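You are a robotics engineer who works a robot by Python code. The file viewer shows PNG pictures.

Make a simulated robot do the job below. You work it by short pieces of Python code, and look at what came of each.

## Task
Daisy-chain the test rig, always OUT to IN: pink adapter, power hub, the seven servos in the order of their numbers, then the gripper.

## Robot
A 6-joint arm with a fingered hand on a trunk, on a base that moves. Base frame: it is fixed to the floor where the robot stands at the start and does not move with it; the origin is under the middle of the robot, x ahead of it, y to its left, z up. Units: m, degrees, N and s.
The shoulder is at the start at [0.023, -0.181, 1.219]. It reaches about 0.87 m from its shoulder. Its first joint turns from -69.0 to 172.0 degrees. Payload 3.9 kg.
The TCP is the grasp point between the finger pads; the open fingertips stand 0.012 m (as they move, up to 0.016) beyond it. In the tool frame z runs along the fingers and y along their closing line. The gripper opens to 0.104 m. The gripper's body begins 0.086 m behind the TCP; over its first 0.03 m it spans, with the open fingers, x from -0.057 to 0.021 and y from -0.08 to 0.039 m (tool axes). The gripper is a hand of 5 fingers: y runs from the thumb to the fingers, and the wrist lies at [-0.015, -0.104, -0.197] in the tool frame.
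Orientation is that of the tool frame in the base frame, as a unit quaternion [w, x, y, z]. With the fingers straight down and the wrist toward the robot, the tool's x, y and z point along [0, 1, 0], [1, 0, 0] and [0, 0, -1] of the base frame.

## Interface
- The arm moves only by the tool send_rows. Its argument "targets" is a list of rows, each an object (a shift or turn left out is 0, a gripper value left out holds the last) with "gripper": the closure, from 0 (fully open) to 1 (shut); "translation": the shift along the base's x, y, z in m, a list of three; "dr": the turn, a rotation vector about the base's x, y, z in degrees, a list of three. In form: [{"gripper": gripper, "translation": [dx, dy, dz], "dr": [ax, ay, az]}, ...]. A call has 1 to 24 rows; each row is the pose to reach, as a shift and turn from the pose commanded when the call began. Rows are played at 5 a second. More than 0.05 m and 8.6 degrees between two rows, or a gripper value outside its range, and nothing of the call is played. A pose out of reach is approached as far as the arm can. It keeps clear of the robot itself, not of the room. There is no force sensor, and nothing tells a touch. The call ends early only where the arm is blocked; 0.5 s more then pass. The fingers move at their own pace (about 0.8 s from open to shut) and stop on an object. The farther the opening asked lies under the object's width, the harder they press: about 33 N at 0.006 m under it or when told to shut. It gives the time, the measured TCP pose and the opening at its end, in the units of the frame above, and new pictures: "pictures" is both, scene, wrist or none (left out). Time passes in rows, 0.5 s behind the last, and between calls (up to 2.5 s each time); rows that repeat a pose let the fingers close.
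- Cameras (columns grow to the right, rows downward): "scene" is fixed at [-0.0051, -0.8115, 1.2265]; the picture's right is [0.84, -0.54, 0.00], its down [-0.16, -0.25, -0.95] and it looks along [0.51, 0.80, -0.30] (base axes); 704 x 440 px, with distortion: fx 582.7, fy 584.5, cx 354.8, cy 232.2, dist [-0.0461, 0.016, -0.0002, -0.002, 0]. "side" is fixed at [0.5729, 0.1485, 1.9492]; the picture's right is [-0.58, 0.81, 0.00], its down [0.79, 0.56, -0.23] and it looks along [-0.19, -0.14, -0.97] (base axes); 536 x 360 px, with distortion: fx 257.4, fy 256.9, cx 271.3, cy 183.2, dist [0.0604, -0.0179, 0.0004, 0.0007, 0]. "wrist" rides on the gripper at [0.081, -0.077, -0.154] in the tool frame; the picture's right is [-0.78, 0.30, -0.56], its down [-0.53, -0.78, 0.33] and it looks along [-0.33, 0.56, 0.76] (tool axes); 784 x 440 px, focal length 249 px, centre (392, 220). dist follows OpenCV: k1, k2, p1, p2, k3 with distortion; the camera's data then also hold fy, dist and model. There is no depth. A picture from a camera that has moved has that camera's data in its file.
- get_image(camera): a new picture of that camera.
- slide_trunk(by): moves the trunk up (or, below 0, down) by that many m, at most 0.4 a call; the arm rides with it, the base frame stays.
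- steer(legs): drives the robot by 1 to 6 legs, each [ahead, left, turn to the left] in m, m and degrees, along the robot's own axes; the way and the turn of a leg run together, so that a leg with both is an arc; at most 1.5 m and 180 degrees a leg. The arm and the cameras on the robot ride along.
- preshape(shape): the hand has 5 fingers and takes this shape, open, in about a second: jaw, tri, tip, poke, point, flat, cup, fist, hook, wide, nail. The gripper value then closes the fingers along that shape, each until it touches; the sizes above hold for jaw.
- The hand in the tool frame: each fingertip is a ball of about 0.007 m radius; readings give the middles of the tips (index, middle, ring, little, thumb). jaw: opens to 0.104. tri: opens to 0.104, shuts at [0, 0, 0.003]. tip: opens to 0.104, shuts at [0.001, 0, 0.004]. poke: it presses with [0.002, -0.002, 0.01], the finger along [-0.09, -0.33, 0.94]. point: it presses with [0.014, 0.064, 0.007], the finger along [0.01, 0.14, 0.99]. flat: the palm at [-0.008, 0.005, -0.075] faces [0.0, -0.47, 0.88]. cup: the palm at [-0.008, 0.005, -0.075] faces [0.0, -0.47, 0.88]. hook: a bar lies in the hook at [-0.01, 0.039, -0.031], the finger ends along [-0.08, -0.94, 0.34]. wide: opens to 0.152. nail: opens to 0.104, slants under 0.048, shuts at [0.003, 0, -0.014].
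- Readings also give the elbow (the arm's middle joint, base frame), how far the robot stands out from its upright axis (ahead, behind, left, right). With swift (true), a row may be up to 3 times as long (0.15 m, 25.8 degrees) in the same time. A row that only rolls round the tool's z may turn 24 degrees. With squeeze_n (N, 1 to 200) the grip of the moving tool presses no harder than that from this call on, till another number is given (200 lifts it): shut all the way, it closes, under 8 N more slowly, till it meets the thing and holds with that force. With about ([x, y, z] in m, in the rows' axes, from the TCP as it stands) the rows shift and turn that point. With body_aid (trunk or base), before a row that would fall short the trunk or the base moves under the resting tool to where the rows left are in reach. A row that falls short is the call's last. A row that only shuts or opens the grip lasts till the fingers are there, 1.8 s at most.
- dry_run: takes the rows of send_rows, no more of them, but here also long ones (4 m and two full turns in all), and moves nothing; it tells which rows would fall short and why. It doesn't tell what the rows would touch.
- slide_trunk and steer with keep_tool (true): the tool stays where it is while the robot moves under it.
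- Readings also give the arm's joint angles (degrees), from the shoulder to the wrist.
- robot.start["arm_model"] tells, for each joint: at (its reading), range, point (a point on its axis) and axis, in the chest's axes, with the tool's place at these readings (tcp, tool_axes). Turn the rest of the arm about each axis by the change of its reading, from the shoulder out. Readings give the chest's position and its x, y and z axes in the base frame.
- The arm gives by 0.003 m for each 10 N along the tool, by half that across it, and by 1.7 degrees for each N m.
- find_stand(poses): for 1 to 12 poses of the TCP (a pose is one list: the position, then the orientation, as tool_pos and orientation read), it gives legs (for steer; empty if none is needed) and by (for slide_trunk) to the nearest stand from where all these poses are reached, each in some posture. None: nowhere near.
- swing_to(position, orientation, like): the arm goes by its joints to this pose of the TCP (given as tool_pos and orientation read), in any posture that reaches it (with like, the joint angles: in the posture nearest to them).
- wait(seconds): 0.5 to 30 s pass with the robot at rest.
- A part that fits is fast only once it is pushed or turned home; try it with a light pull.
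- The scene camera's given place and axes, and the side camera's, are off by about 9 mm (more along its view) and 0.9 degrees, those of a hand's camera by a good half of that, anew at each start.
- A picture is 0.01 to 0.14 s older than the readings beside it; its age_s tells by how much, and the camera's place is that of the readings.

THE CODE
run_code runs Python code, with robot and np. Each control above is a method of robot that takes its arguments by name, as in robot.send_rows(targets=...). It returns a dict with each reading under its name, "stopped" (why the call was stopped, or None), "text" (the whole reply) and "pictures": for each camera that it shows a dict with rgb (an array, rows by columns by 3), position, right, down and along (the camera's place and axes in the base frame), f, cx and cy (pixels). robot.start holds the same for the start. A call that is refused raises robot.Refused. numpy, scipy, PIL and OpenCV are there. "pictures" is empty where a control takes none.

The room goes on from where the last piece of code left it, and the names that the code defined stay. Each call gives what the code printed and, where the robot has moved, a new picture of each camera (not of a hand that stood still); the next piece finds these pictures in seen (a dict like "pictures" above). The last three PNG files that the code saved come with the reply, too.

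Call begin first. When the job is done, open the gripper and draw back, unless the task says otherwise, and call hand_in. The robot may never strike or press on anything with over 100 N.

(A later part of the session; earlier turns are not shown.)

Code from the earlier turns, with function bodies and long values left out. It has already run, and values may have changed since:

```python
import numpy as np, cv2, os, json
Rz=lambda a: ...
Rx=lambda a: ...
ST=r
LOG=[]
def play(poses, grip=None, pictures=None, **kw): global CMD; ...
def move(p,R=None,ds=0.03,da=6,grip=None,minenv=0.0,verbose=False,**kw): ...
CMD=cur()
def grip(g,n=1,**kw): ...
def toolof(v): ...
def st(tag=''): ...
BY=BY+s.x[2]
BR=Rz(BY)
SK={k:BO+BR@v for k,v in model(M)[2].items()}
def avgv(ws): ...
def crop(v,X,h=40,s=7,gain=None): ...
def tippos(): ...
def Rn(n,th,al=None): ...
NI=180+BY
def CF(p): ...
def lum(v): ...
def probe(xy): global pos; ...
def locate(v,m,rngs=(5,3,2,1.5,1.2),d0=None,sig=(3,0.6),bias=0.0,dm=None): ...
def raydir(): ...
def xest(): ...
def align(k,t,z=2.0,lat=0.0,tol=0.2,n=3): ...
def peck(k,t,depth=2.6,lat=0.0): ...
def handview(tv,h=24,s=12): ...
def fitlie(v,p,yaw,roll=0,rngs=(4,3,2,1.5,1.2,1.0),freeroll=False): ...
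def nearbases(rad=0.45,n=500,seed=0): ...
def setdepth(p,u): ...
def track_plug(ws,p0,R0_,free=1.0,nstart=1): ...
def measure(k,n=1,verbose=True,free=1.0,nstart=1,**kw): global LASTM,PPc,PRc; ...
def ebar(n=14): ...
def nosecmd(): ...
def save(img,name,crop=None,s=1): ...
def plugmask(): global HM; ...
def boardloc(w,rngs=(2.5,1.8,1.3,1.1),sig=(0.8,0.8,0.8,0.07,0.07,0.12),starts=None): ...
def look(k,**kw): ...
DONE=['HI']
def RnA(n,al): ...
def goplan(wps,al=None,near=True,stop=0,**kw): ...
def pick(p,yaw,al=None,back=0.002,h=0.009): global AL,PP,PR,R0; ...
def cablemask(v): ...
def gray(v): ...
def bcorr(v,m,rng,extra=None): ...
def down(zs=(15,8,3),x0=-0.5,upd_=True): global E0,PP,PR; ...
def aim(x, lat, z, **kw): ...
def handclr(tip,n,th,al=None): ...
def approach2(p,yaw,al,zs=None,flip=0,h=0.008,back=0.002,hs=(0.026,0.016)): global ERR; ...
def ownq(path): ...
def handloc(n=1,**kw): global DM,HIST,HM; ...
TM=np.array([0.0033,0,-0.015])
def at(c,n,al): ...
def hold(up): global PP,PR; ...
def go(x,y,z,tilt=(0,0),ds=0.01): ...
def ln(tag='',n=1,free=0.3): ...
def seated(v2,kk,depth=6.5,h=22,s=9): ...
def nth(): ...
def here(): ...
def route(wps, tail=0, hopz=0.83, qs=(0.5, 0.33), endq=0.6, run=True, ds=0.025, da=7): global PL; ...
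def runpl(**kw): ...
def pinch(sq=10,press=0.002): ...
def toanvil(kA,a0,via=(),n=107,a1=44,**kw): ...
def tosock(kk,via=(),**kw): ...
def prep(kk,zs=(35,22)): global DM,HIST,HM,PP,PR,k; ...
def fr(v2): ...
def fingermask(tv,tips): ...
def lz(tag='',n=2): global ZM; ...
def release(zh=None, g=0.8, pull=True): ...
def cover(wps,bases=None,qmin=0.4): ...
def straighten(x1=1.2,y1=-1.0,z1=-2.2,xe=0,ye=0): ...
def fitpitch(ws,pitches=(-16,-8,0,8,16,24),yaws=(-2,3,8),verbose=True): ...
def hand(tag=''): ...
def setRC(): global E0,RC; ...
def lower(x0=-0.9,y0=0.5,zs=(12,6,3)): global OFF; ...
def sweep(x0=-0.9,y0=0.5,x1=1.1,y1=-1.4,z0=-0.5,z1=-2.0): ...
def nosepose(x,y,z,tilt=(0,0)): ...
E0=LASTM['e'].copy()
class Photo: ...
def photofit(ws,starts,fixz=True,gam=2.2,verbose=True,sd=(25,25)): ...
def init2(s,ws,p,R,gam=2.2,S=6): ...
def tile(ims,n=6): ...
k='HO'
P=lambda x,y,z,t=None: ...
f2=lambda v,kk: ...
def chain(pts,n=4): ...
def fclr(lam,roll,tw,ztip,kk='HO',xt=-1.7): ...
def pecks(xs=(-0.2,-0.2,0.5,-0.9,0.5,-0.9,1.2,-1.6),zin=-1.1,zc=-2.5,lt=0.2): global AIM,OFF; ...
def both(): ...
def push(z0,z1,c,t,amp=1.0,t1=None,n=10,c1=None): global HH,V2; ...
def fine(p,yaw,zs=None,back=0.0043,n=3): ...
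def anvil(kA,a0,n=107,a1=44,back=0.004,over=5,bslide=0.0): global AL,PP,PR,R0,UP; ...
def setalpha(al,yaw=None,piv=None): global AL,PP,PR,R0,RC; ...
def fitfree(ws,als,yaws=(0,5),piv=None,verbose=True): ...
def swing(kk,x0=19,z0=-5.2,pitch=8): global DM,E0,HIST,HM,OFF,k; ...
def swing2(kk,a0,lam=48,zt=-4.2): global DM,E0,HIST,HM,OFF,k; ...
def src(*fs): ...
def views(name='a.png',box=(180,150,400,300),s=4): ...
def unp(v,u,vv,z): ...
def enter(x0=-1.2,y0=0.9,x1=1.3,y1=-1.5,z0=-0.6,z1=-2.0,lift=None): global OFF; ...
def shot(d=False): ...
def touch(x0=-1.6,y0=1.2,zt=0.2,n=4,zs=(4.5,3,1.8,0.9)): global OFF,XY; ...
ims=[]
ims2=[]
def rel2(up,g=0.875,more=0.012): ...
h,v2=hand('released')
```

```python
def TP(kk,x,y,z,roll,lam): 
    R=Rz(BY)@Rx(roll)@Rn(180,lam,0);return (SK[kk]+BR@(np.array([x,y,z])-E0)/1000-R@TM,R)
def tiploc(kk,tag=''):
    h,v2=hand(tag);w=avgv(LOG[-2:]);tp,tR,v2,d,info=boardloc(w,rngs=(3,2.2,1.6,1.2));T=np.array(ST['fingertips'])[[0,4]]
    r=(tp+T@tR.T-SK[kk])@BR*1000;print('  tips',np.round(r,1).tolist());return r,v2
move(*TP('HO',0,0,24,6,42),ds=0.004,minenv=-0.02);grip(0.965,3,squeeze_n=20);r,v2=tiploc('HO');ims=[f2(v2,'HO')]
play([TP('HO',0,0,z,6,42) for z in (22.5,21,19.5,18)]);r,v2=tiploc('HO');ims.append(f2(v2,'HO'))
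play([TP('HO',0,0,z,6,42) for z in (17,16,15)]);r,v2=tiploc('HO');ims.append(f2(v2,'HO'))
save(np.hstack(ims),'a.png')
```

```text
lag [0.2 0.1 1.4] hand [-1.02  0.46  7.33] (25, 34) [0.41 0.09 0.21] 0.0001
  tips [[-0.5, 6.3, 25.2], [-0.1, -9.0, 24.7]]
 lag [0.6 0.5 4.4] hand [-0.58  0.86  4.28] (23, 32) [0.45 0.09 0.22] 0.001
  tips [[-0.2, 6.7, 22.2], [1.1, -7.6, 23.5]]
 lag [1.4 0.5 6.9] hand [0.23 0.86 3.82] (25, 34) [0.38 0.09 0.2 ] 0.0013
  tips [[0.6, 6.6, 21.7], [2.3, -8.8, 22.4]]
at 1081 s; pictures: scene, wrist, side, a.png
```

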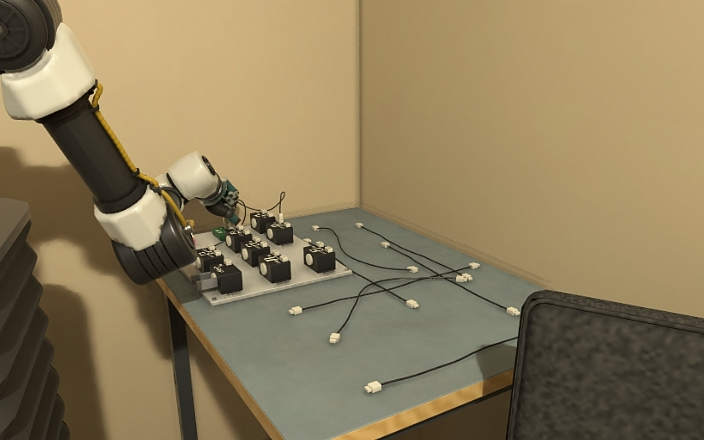

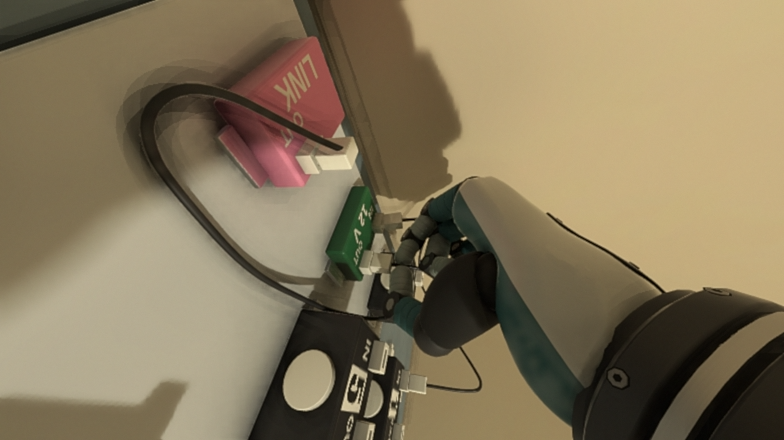

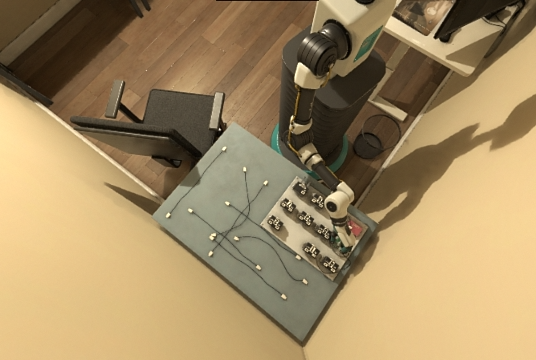

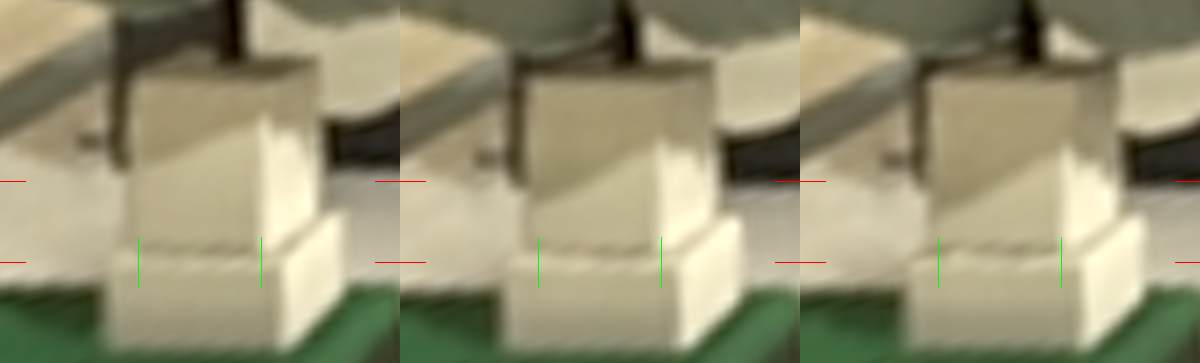

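```python
play([TP('HO',-1+1.2*np.sin(4*np.pi*s),0.8*np.sin(2*np.pi*s),15-2*min(1,2*s),6,42) for s in np.linspace(0,1,11)[1:]]);r,v2=tiploc('HO');ims=[f2(v2,'HO')]
play([TP('HO',-0.5,0,z,6,42) for z in (17,20.5)]);grip(0.86,2);play([TP('HO',-0.5,0,z,6,42) for z in (24,27)]);r,v2=tiploc('HO');ims+=[f2(v2,'HO'),f2(v2,'HI')]
save(np.hstack(ims),'a.png');save(np.hstack([seated(v2,'HO'),seated(v2,'HI'),seated(v2,'1I',h=11,s=18)]),'b.png')
```

```text
lag [1.3 0.7 8.8] hand [-0.89  1.09  3.71] (23, 31) [0.39 0.09 0.19] 0.0015
  tips [[-0.6, 6.8, 21.6], [1.2, -8.6, 22.3]]
 lag [ 0.4 -0.2 -0.3] hand [-1.3   0.18  8.69] (27, 38) [0.44 0.09 0.2 ] 0.0157
  tips [[1.1, 15.0, 28.1], [0.3, -16.4, 24.9]]
at 1086 s; pictures: scene, wrist, side, a.png, b.png
```

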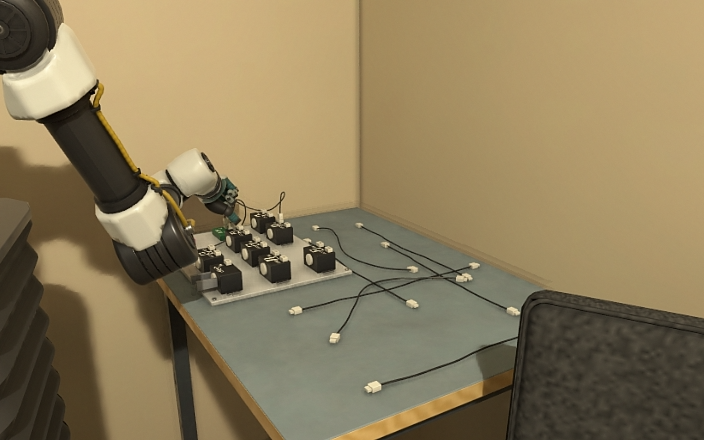

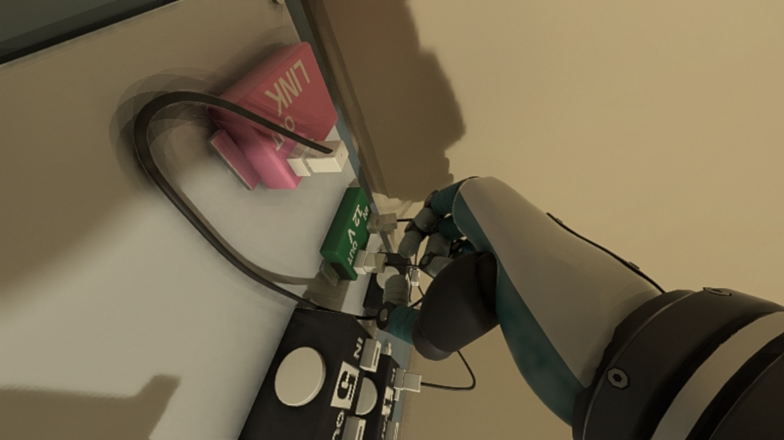

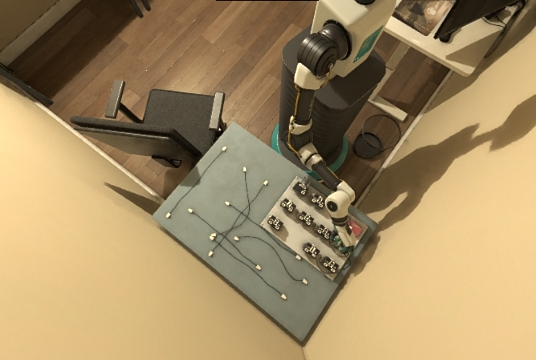

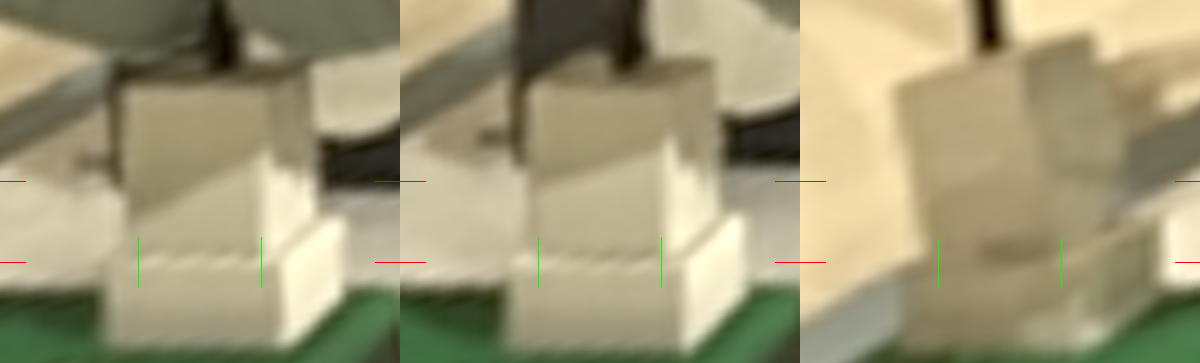

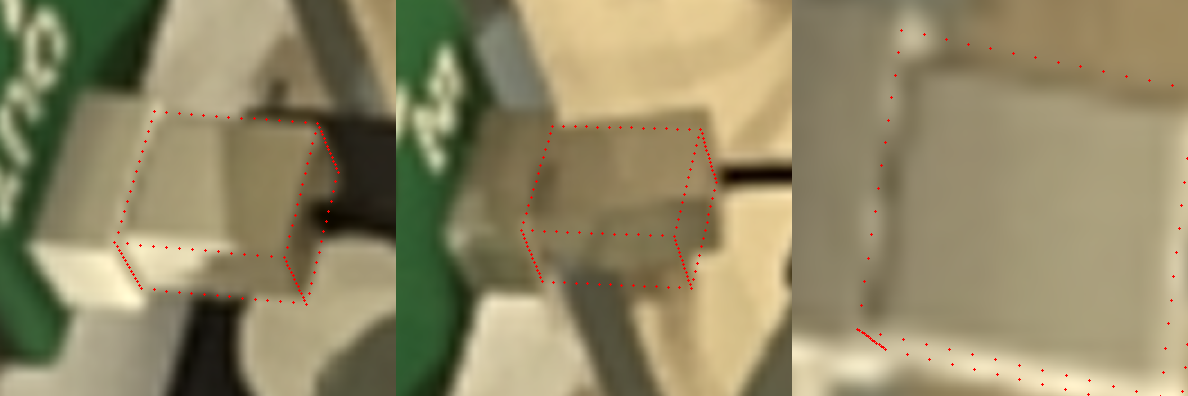

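```python
k='HI'
def seq(ps,ds=0.008,da=5,minenv=-0.02):
    for p_ in ps: move(*p_,ds=ds,da=da,minenv=minenv)
seq([TP('HO',-18,0,29,4,42),TP('HI',-18,3,32,-2,42),TP('HI',-1,3,27,-2,42)]);r,v2=tiploc('HI');ims=[f2(v2,'HI')]
print(handclr(tippos(),180,42,0));save(np.hstack(ims+[crop(v2,SK['HI']+[0,0,0.02],36,5)[0][:362]]) if False else ims[0],'a.png');save(crop(v2,SK['HI']+[0,-0.01,0.02],70,5)[0],'b.png')
```

```text
lag [ 0.5  0.9 -0.1] hand [-1.78  1.75  9.02] (17, 22) [0.47 0.11 0.27] 0.0155
  tips [[0.8, 19.1, 26.2], [-0.1, -12.5, 27.3]]
(np.float64(0.0032835398393849732), 11)
at 1089 s; pictures: scene, wrist, side, a.png, b.png
```

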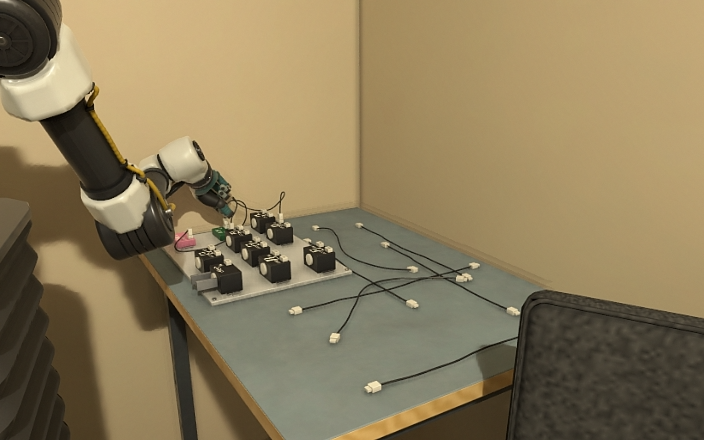

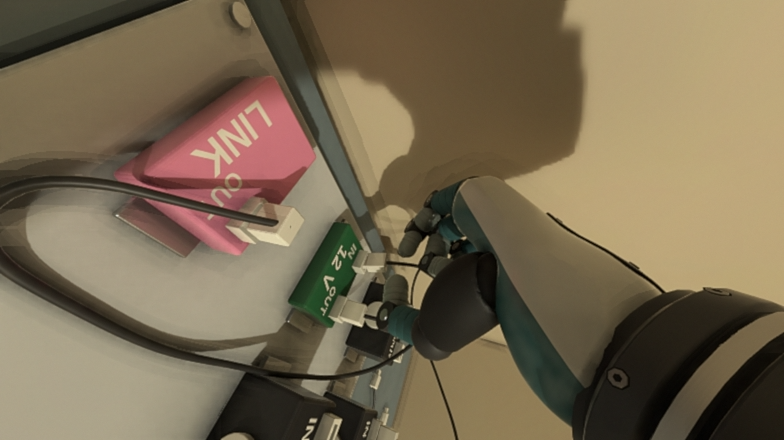

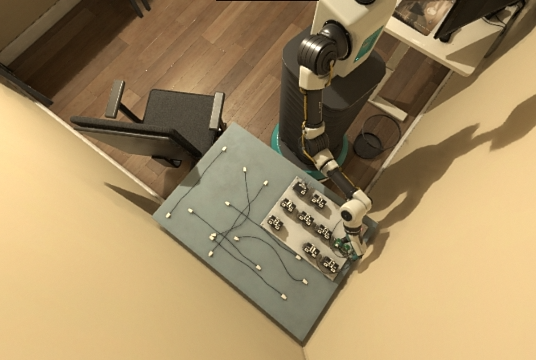

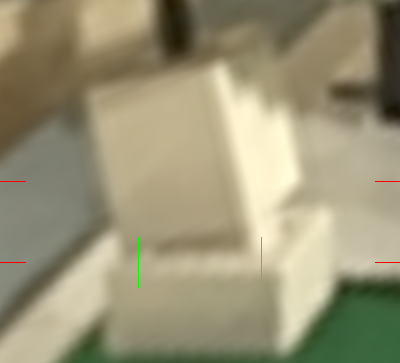

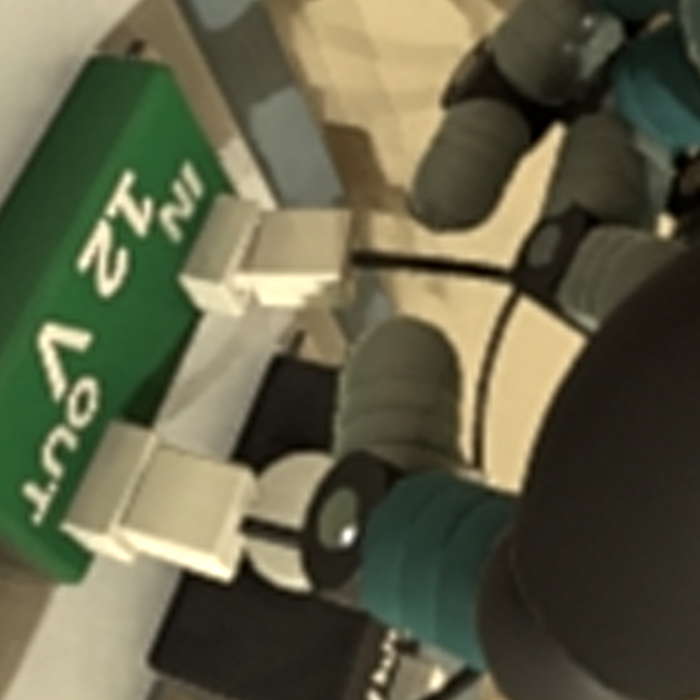

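```python
play([TP('HI',-0.5,3.5,24.5,0,42)]*2);grip(0.965,3,squeeze_n=20)
play([TP('HI',-0.5,y,z,0,42) for y,z in ((3.5,23),(3.2,21.5),(2.6,20),(2,18.5))]);r,v2=tiploc('HI');ims=[f2(v2,'HI')]
play([TP('HI',-0.8,y,z,0,42) for y,z in ((1.2,17.5),(0.4,16.5),(-0.4,15.5),(-1,15))]);r,v2=tiploc('HI');ims.append(f2(v2,'HI'));ims.append(f2(v2,'HO'))
save(np.hstack(ims),'a.png')
```

```text
lag [0.9 2.3 4.6] hand [-0.88  2.76  5.2 ] (13, 18) [0.44 0.11 0.39] 0.0008
  tips [[1.0, 9.9, 21.0], [1.3, -4.7, 24.1]]
 lag [1.2 3.3 7.2] hand [-0.85  0.76  4.25] (12, 19) [0.45 0.11 0.32] 0.001
  tips [[-0.5, 9.4, 21.4], [1.3, -6.8, 23.1]]
at 1094 s; pictures: scene, wrist, side, a.png
```

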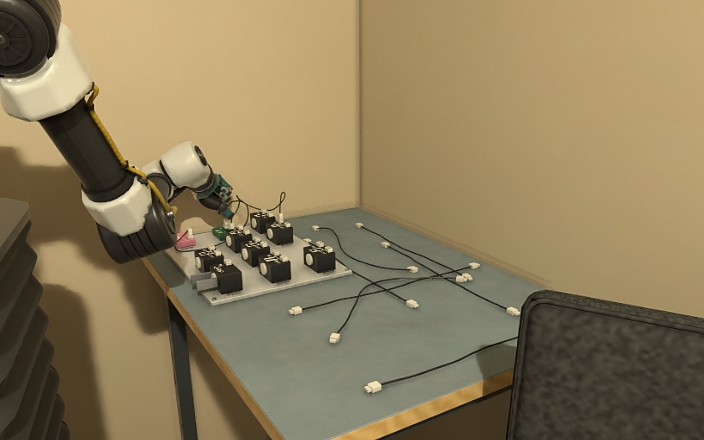

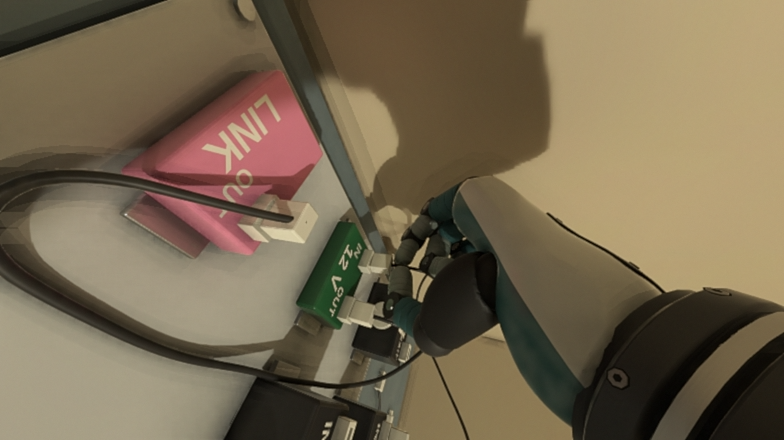

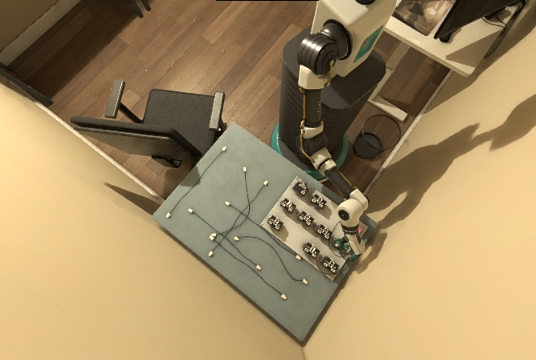

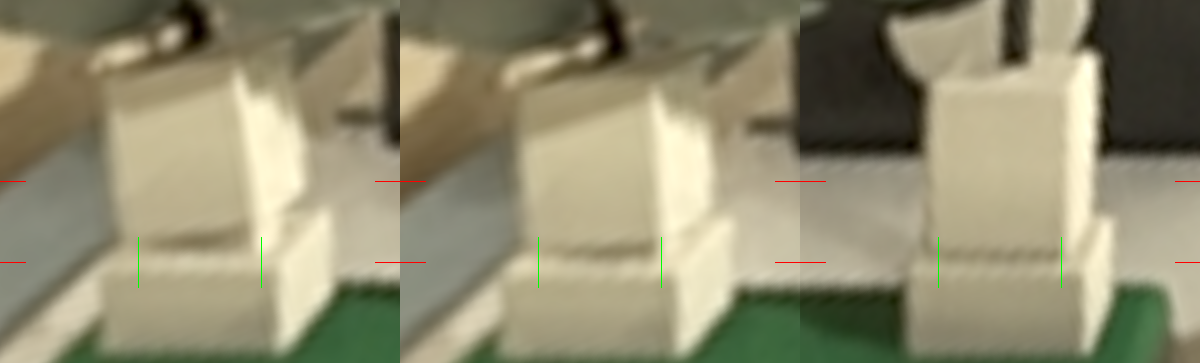

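```python
play([TP('HI',-1+1.2*np.sin(4*np.pi*s),-1-1.8*min(1,2*s)+0.6*np.sin(2*np.pi*s),15-2*min(1,2*s),0,42) for s in np.linspace(0,1,13)[1:]]);r,v2=tiploc('HI');ims=[f2(v2,'HI')]
play([TP('HI',-0.5,y,z,0,42) for y,z in ((-1.5,17),(-0.5,21))]);grip(0.86,2);play([TP('HI',-0.5,0,z,0,42) for z in (24,27)]);r,v2=tiploc('HI');ims+=[f2(v2,'HI'),f2(v2,'HO')]
save(np.hstack(ims),'a.png');save(np.hstack([seated(v2,'HO'),seated(v2,'HI')]),'b.png')
```

```text
lag [0.7 2.9 9.1] hand [-1.51 -1.35  4.08] (14, 19) [0.47 0.13 0.25] 0.0014
  tips [[-0.6, 7.5, 21.3], [0.6, -9.0, 23.0]]
 lag [ 1.4 -0.5  0.7] hand [-0.44 -2.01  9.81] (20, 26) [0.47 0.12 0.22] 0.0162
  tips [[2.2, 15.0, 27.4], [1.0, -16.3, 27.3]]
at 1100 s; pictures: scene, wrist, side, a.png, b.png
```

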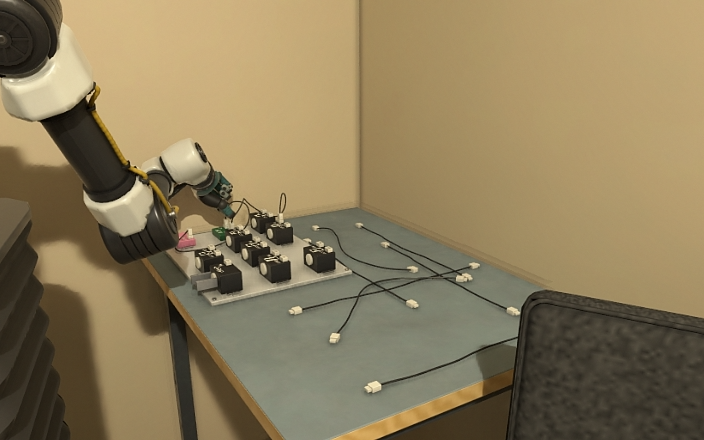

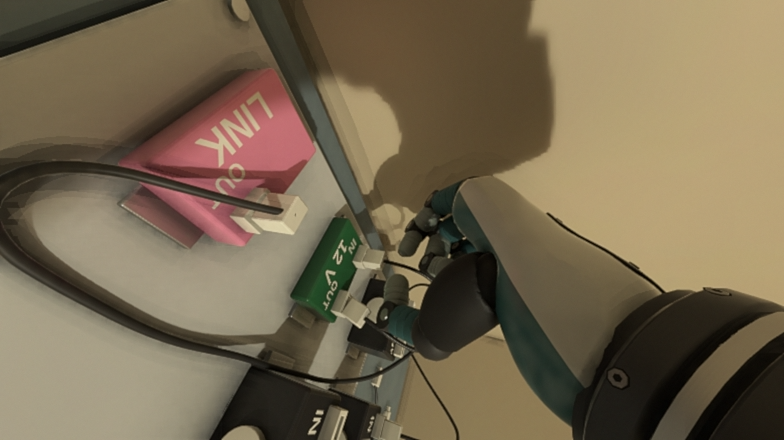

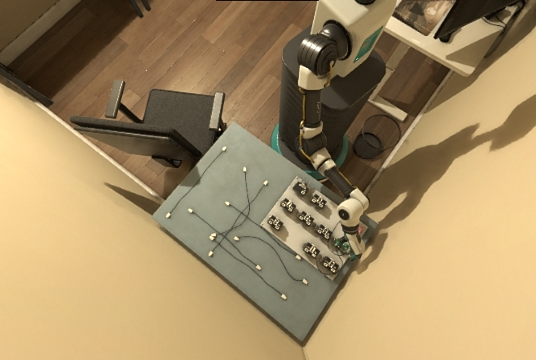

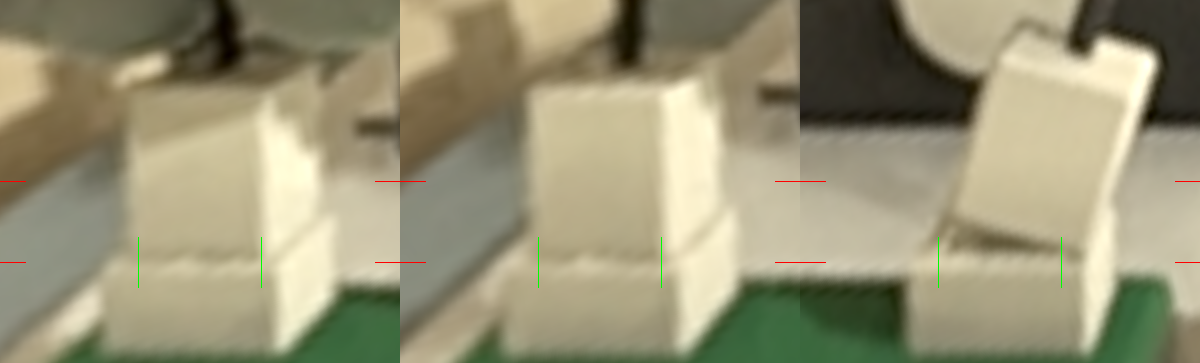

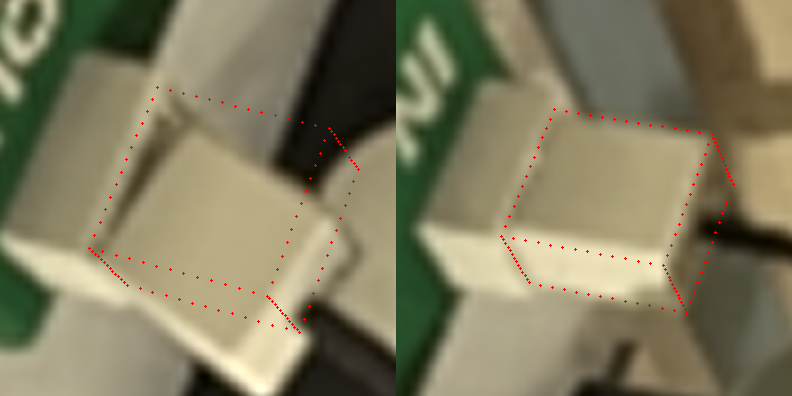

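```python
def TP(kk,x,y,z,roll,lam,tw=0): 
    R=Rz(BY+tw)@Rx(roll)@Rn(180,lam,0);return (SK[kk]+BR@(np.array([x,y,z])-E0)/1000-R@TM,R)
k='HO'
seq([TP('HI',-20,1,30,0,42),TP('HO',-22,-3,31,8,42,14)]);r,v2=tiploc('HO');ims=[f2(v2,'HO'),f2(v2,'HI')]
save(np.hstack(ims),'a.png');save(crop(v2,SK['HO']+[0,0,0.02],70,5)[0],'b.png')
```

```text
lag [ 1.6  0.6 -0. ] hand [-21.89  -1.76  13.  ] (36, 46) [0.49 0.22 0.2 ] 0.0159
  tips [[-22.8, 12.9, 32.7], [-16.2, -16.8, 29.8]]
at 1102 s; pictures: scene, wrist, side, a.png, b.png
```

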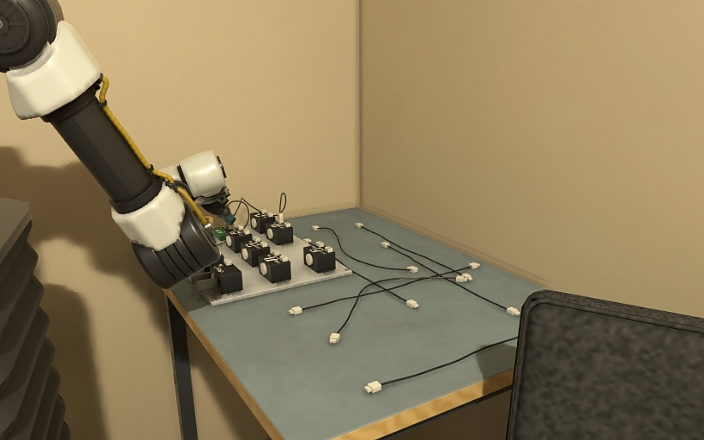

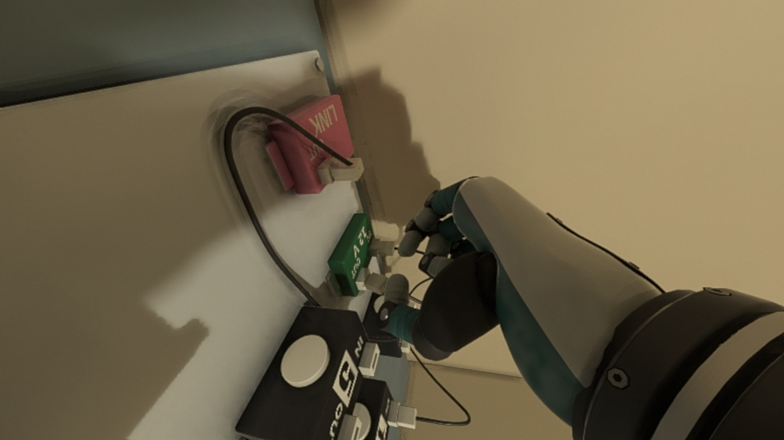

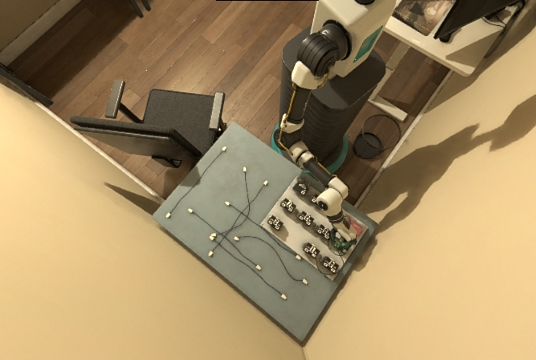

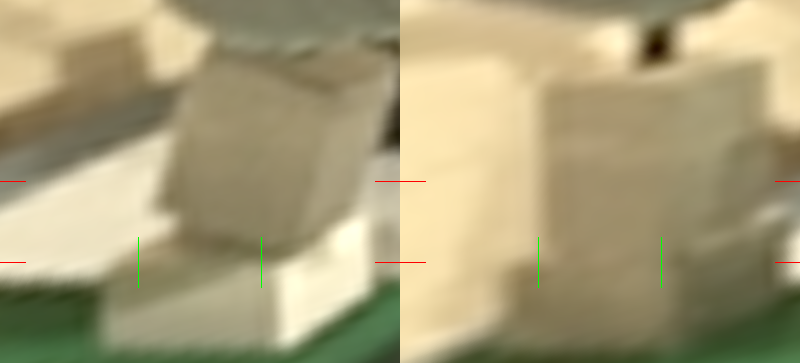

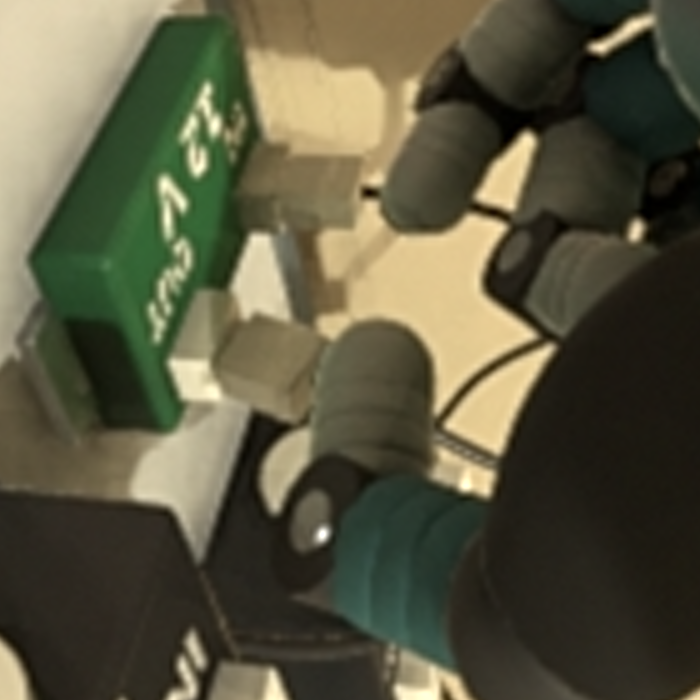

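```python
seq([TP('HO',-12,-9,28,8,42,14),TP('HO',-1,-6.5,26.5,8,42,14)],ds=0.005);r,v2=tiploc('HO');ims=[f2(v2,'HO'),f2(v2,'HI')]
save(np.hstack(ims),'a.png');save(crop(v2,SK['HO']+[0,0,0.02],70,5)[0],'b.png')
```

```text
lag [0.8 0.9 0.7] hand [-1.67 -4.9   9.2 ] (33, 41) [0.41 0.18 0.19] 0.0159
  tips [[-2.6, 9.7, 29.0], [4.0, -20.0, 26.0]]
at 1104 s; pictures: scene, wrist, side, a.png, b.png
```

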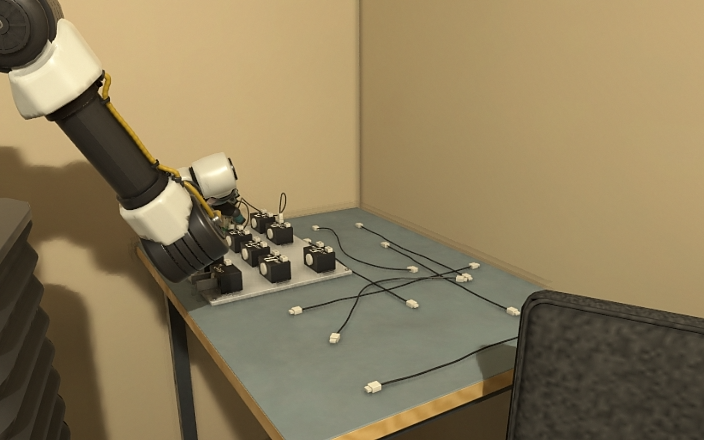

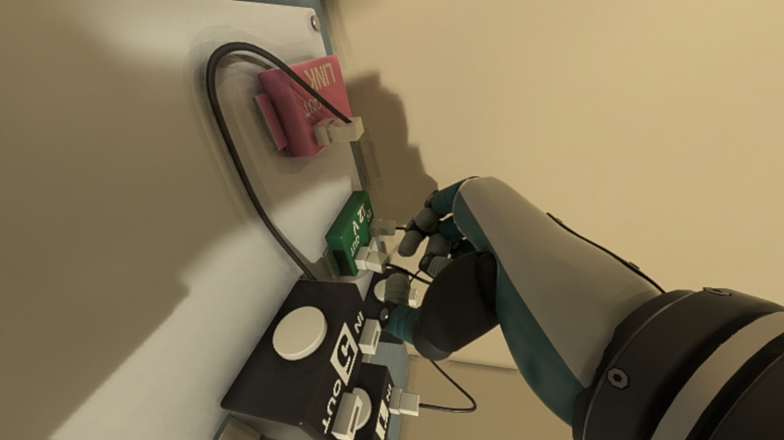

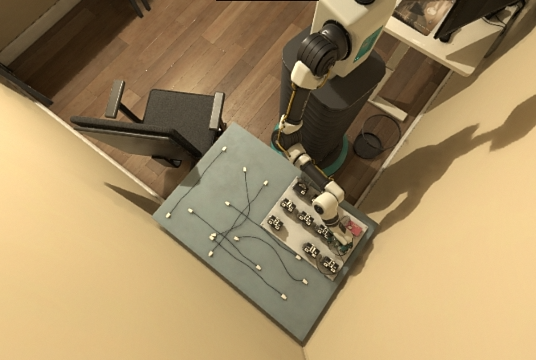

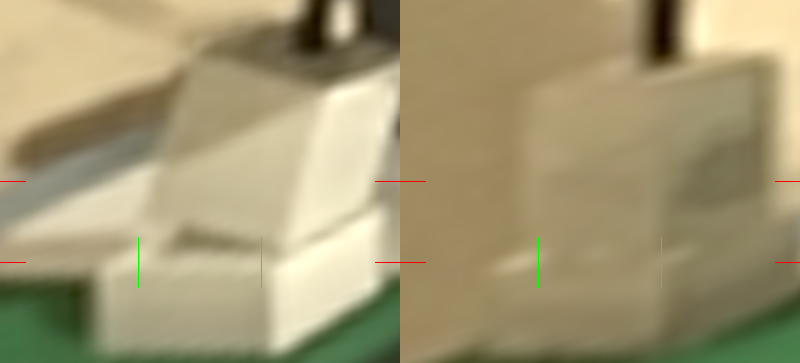

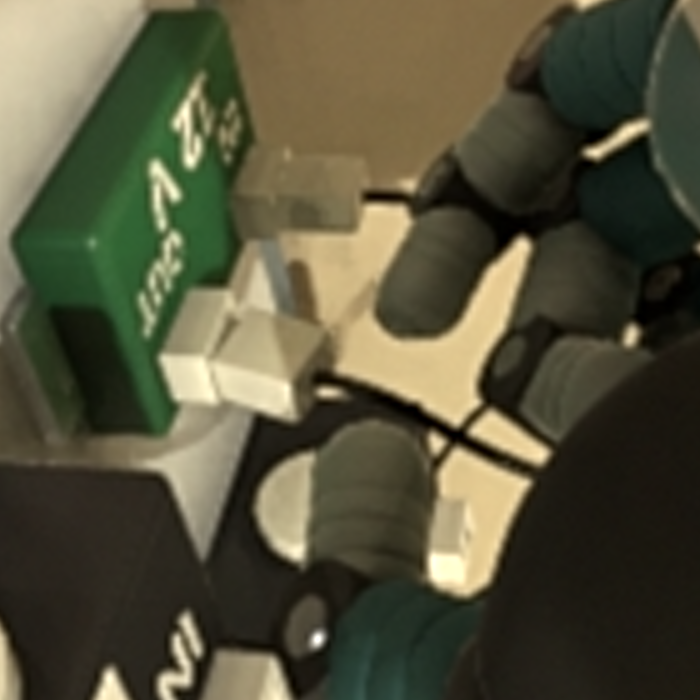

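```python
T=(8,42,14)
play([TP('HO',-0.5,-6,24.5,*T)]*2);grip(0.965,3,squeeze_n=20)
play([TP('HO',-0.5,y,z,*T) for y,z in ((-5.5,23),(-4.8,21.5),(-4,20),(-3,18.5),(-2,17.5),(-1,16.5),(0,15.5))]);r,v2=tiploc('HO');ims=[f2(v2,'HO')]
play([TP('HO',-0.8+1.2*np.sin(4*np.pi*s),0.8*min(1,2*s)+0.6*np.sin(2*np.pi*s),15-2*min(1,2*s),*T) for s in np.linspace(0,1,13)[1:]]);r,v2=tiploc('HO');ims+=[f2(v2,'HO'),f2(v2,'HI')]
save(np.hstack(ims),'a.png')
```

```text
lag [1.7 0.3 6.1] hand [-0.19  0.97  3.52] (24, 31) [0.43 0.19 0.19] 0.0059
  tips [[-1.8, 8.8, 22.1], [5.0, -9.6, 23.1]]
 lag [ 0.8 -0.3  7.8] hand [-1.43  1.11  2.8 ] (26, 33) [0.42 0.18 0.19] 0.0035
  tips [[-2.3, 6.2, 22.1], [2.1, -8.1, 22.0]]
at 1111 s; pictures: scene, wrist, side, a.png
```

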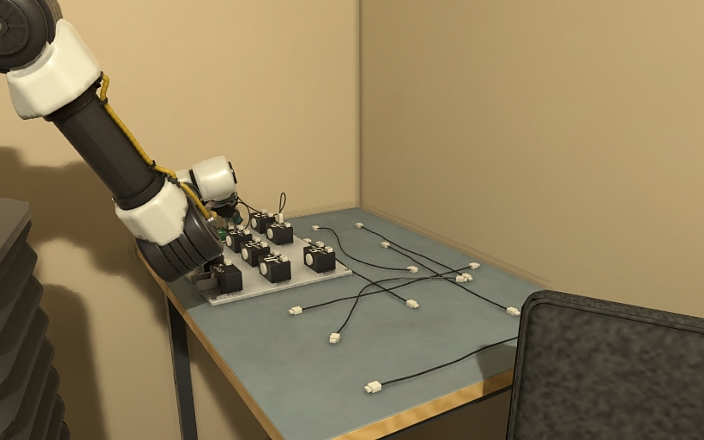

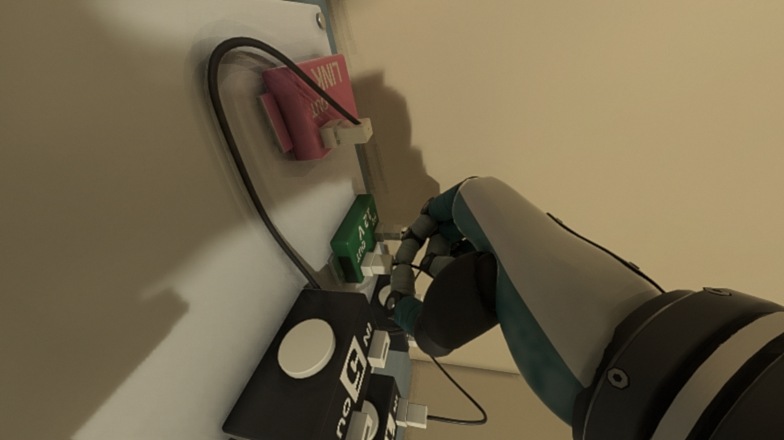

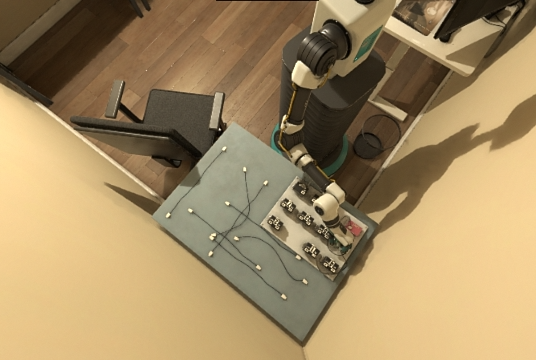

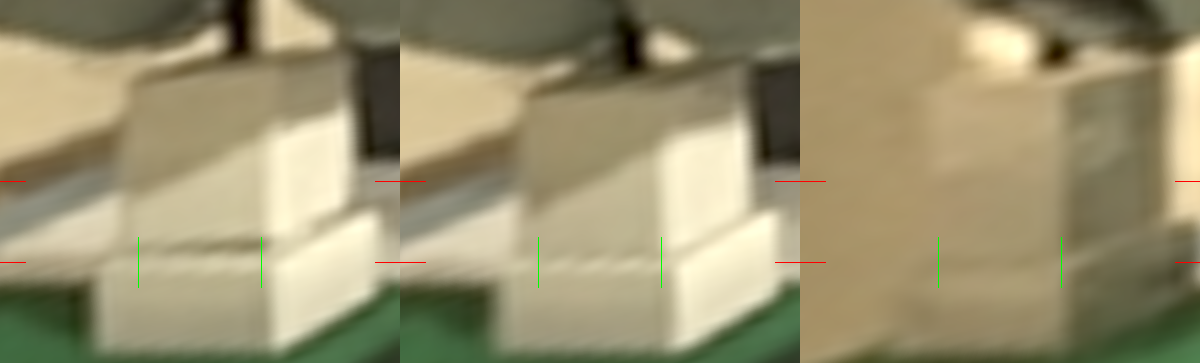

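```python
def liftoff(kk,T):
    tw=T[2];d=Rz(tw)[:2,0]
    play([TP(kk,-0.5,0,z,*T) for z in (17,21)]);grip(0.91,2);play([TP(kk,-0.5-d[0]*s,-d[1]*s,z,*T) for s,z in ((1,23),(5,25),(12,27),(20,30))])
liftoff('HO',T);seq([TP('HO',-22,0,42,4,42,0)]);h,v2=hand()
save(np.hstack([f2(v2,'HO'),f2(v2,'HI'),f2(v2,'LO')]),'a.png');views('b.png')
for w_ in ([*(SK['LO']+[0,0,0.022]),NI,42],[*(SK['LO']+[0,0,0.022]),NI,30]): print(handclr(w_[:3],w_[3],w_[4],0),ownq([at(w_[:3],w_[3],-w_[4])]))
```

```text
lag [1.7 0.6 0.4] hand [-21.59   0.35  24.37] (36, 49) [0.5  0.13 0.23] 0.0113
(np.float64(0.01867417098348391), 10) (1, [(0, 0, array([0.7]))])
(np.float64(0.018549711259685915), 8) (1, [(0, 0, array([1.3]))])
at 1115 s; pictures: scene, wrist, side, a.png, b.png
```

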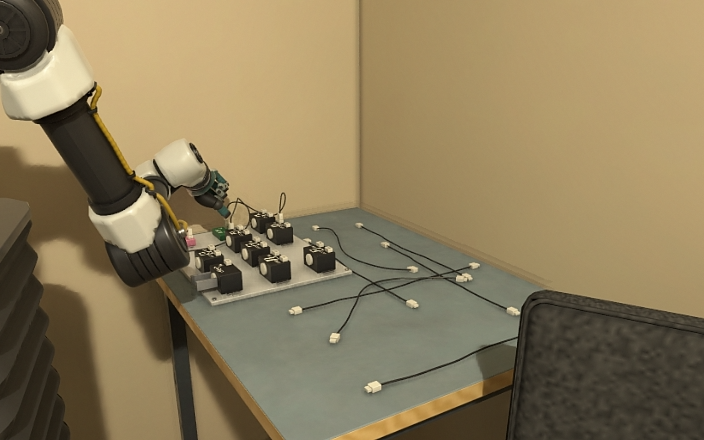

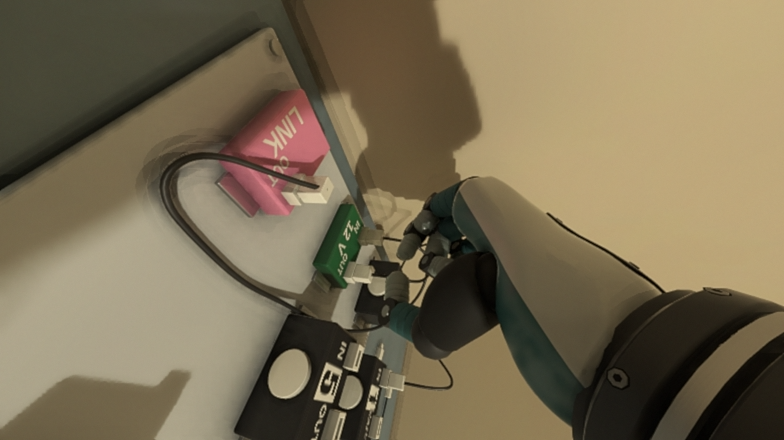

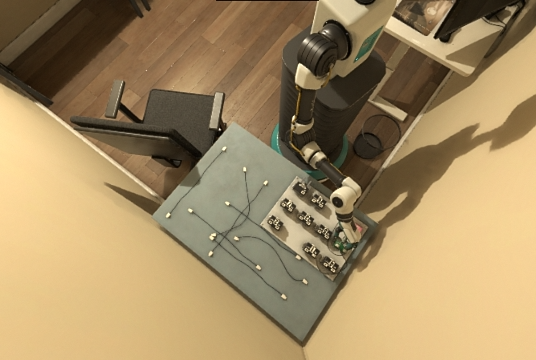

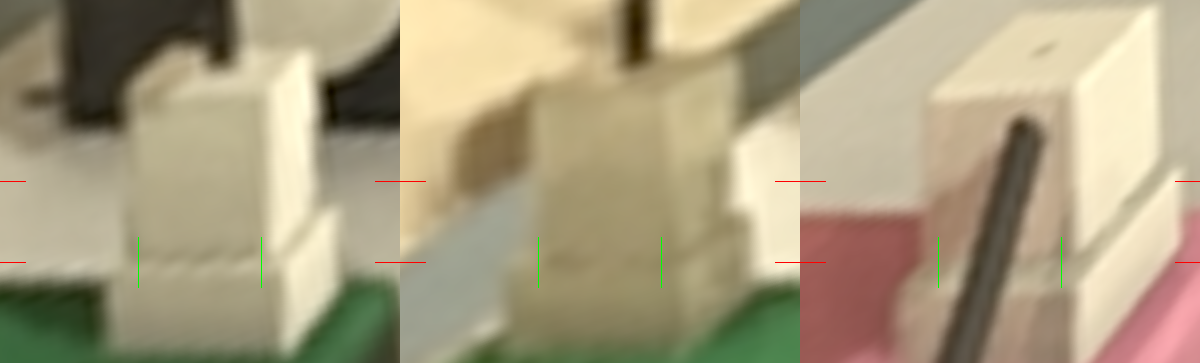

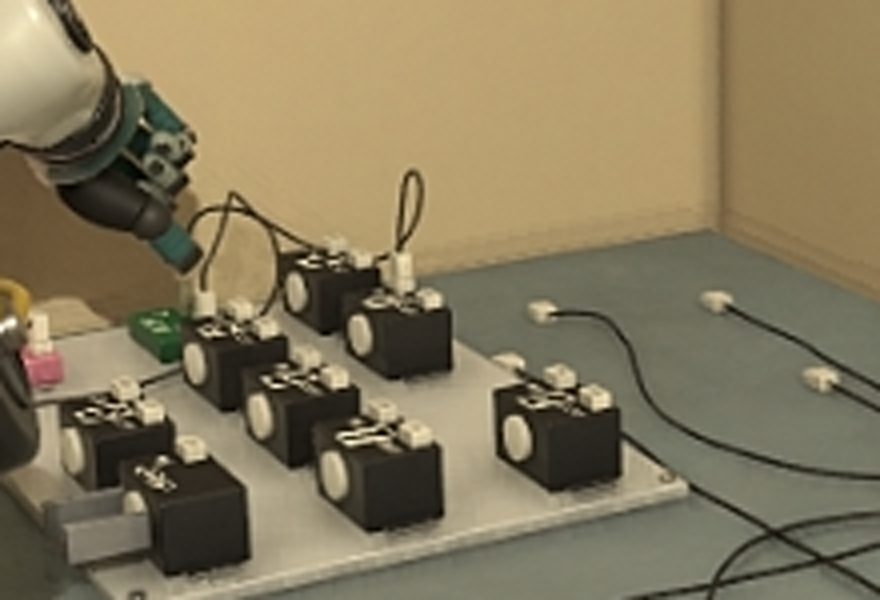

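```python
def toppress(kk,T,y0=0,zend=13,g=0.965,show=()):
    global k
    k=kk;ims=[]
    play([TP(kk,-0.5,1.4*y0,24.5,*T)]*2);grip(g,3,squeeze_n=20)
    play([TP(kk,-0.5,1.4*y0*(1-i/6),z,*T) for i,z in enumerate((23,21.5,20,18.5,17.5,16.5,15.5))])
    play([TP(kk,-0.8+1.2*np.sin(4*np.pi*s),-0.3*y0*min(1,2*s)+0.6*np.sin(2*np.pi*s),15-(15-zend)*min(1,2*s),*T) for s in np.linspace(0,1,13)[1:]]);r,v2=tiploc(kk);ims+=[f2(v2,kk)]
    liftoff(kk,T);h,v2=hand();return np.hstack(ims+[f2(v2,q) for q in (kk,)+tuple(show)])
k='LO';T=(6,32,0)
seq([TP('LO',20,0,48,*T),TP('LO',0,0,34,*T)],ds=0.015);tp_,tR_,v2=handloc(2);E0=(tp_-CMD[0])@BR*1000;DM=np.r_[(tp_-toolof(LOG[-1])[0])*1000,0,0,0]
seq([TP('LO',-0.5,0,27,*T)]);save(toppress('LO',T,g=0.99),'a.png')
```

```text
loc e [-1.5 -0.8 -1. ] d [-0.8 -2.3  0.5 -0.   0.   0.2] (29, 39, array([1.01, 0.26, 0.44, 0.1 , 0.09, 0.12]))
 lag [-0.4 -0.6  8.6] hand [-5.59 -0.28  4.02] (21, 27) [0.87 0.2  0.35] 0.0002
  tips [[-1.6, 2.9, 21.4], [-1.5, -7.7, 22.1]]
 lag [ 0.2 -1.6  0.3] hand [-24.68  -1.32  12.77] (24, 32) [1.37 0.35 0.46] 0.0096
at 1127 s; pictures: scene, wrist, side, a.png
```

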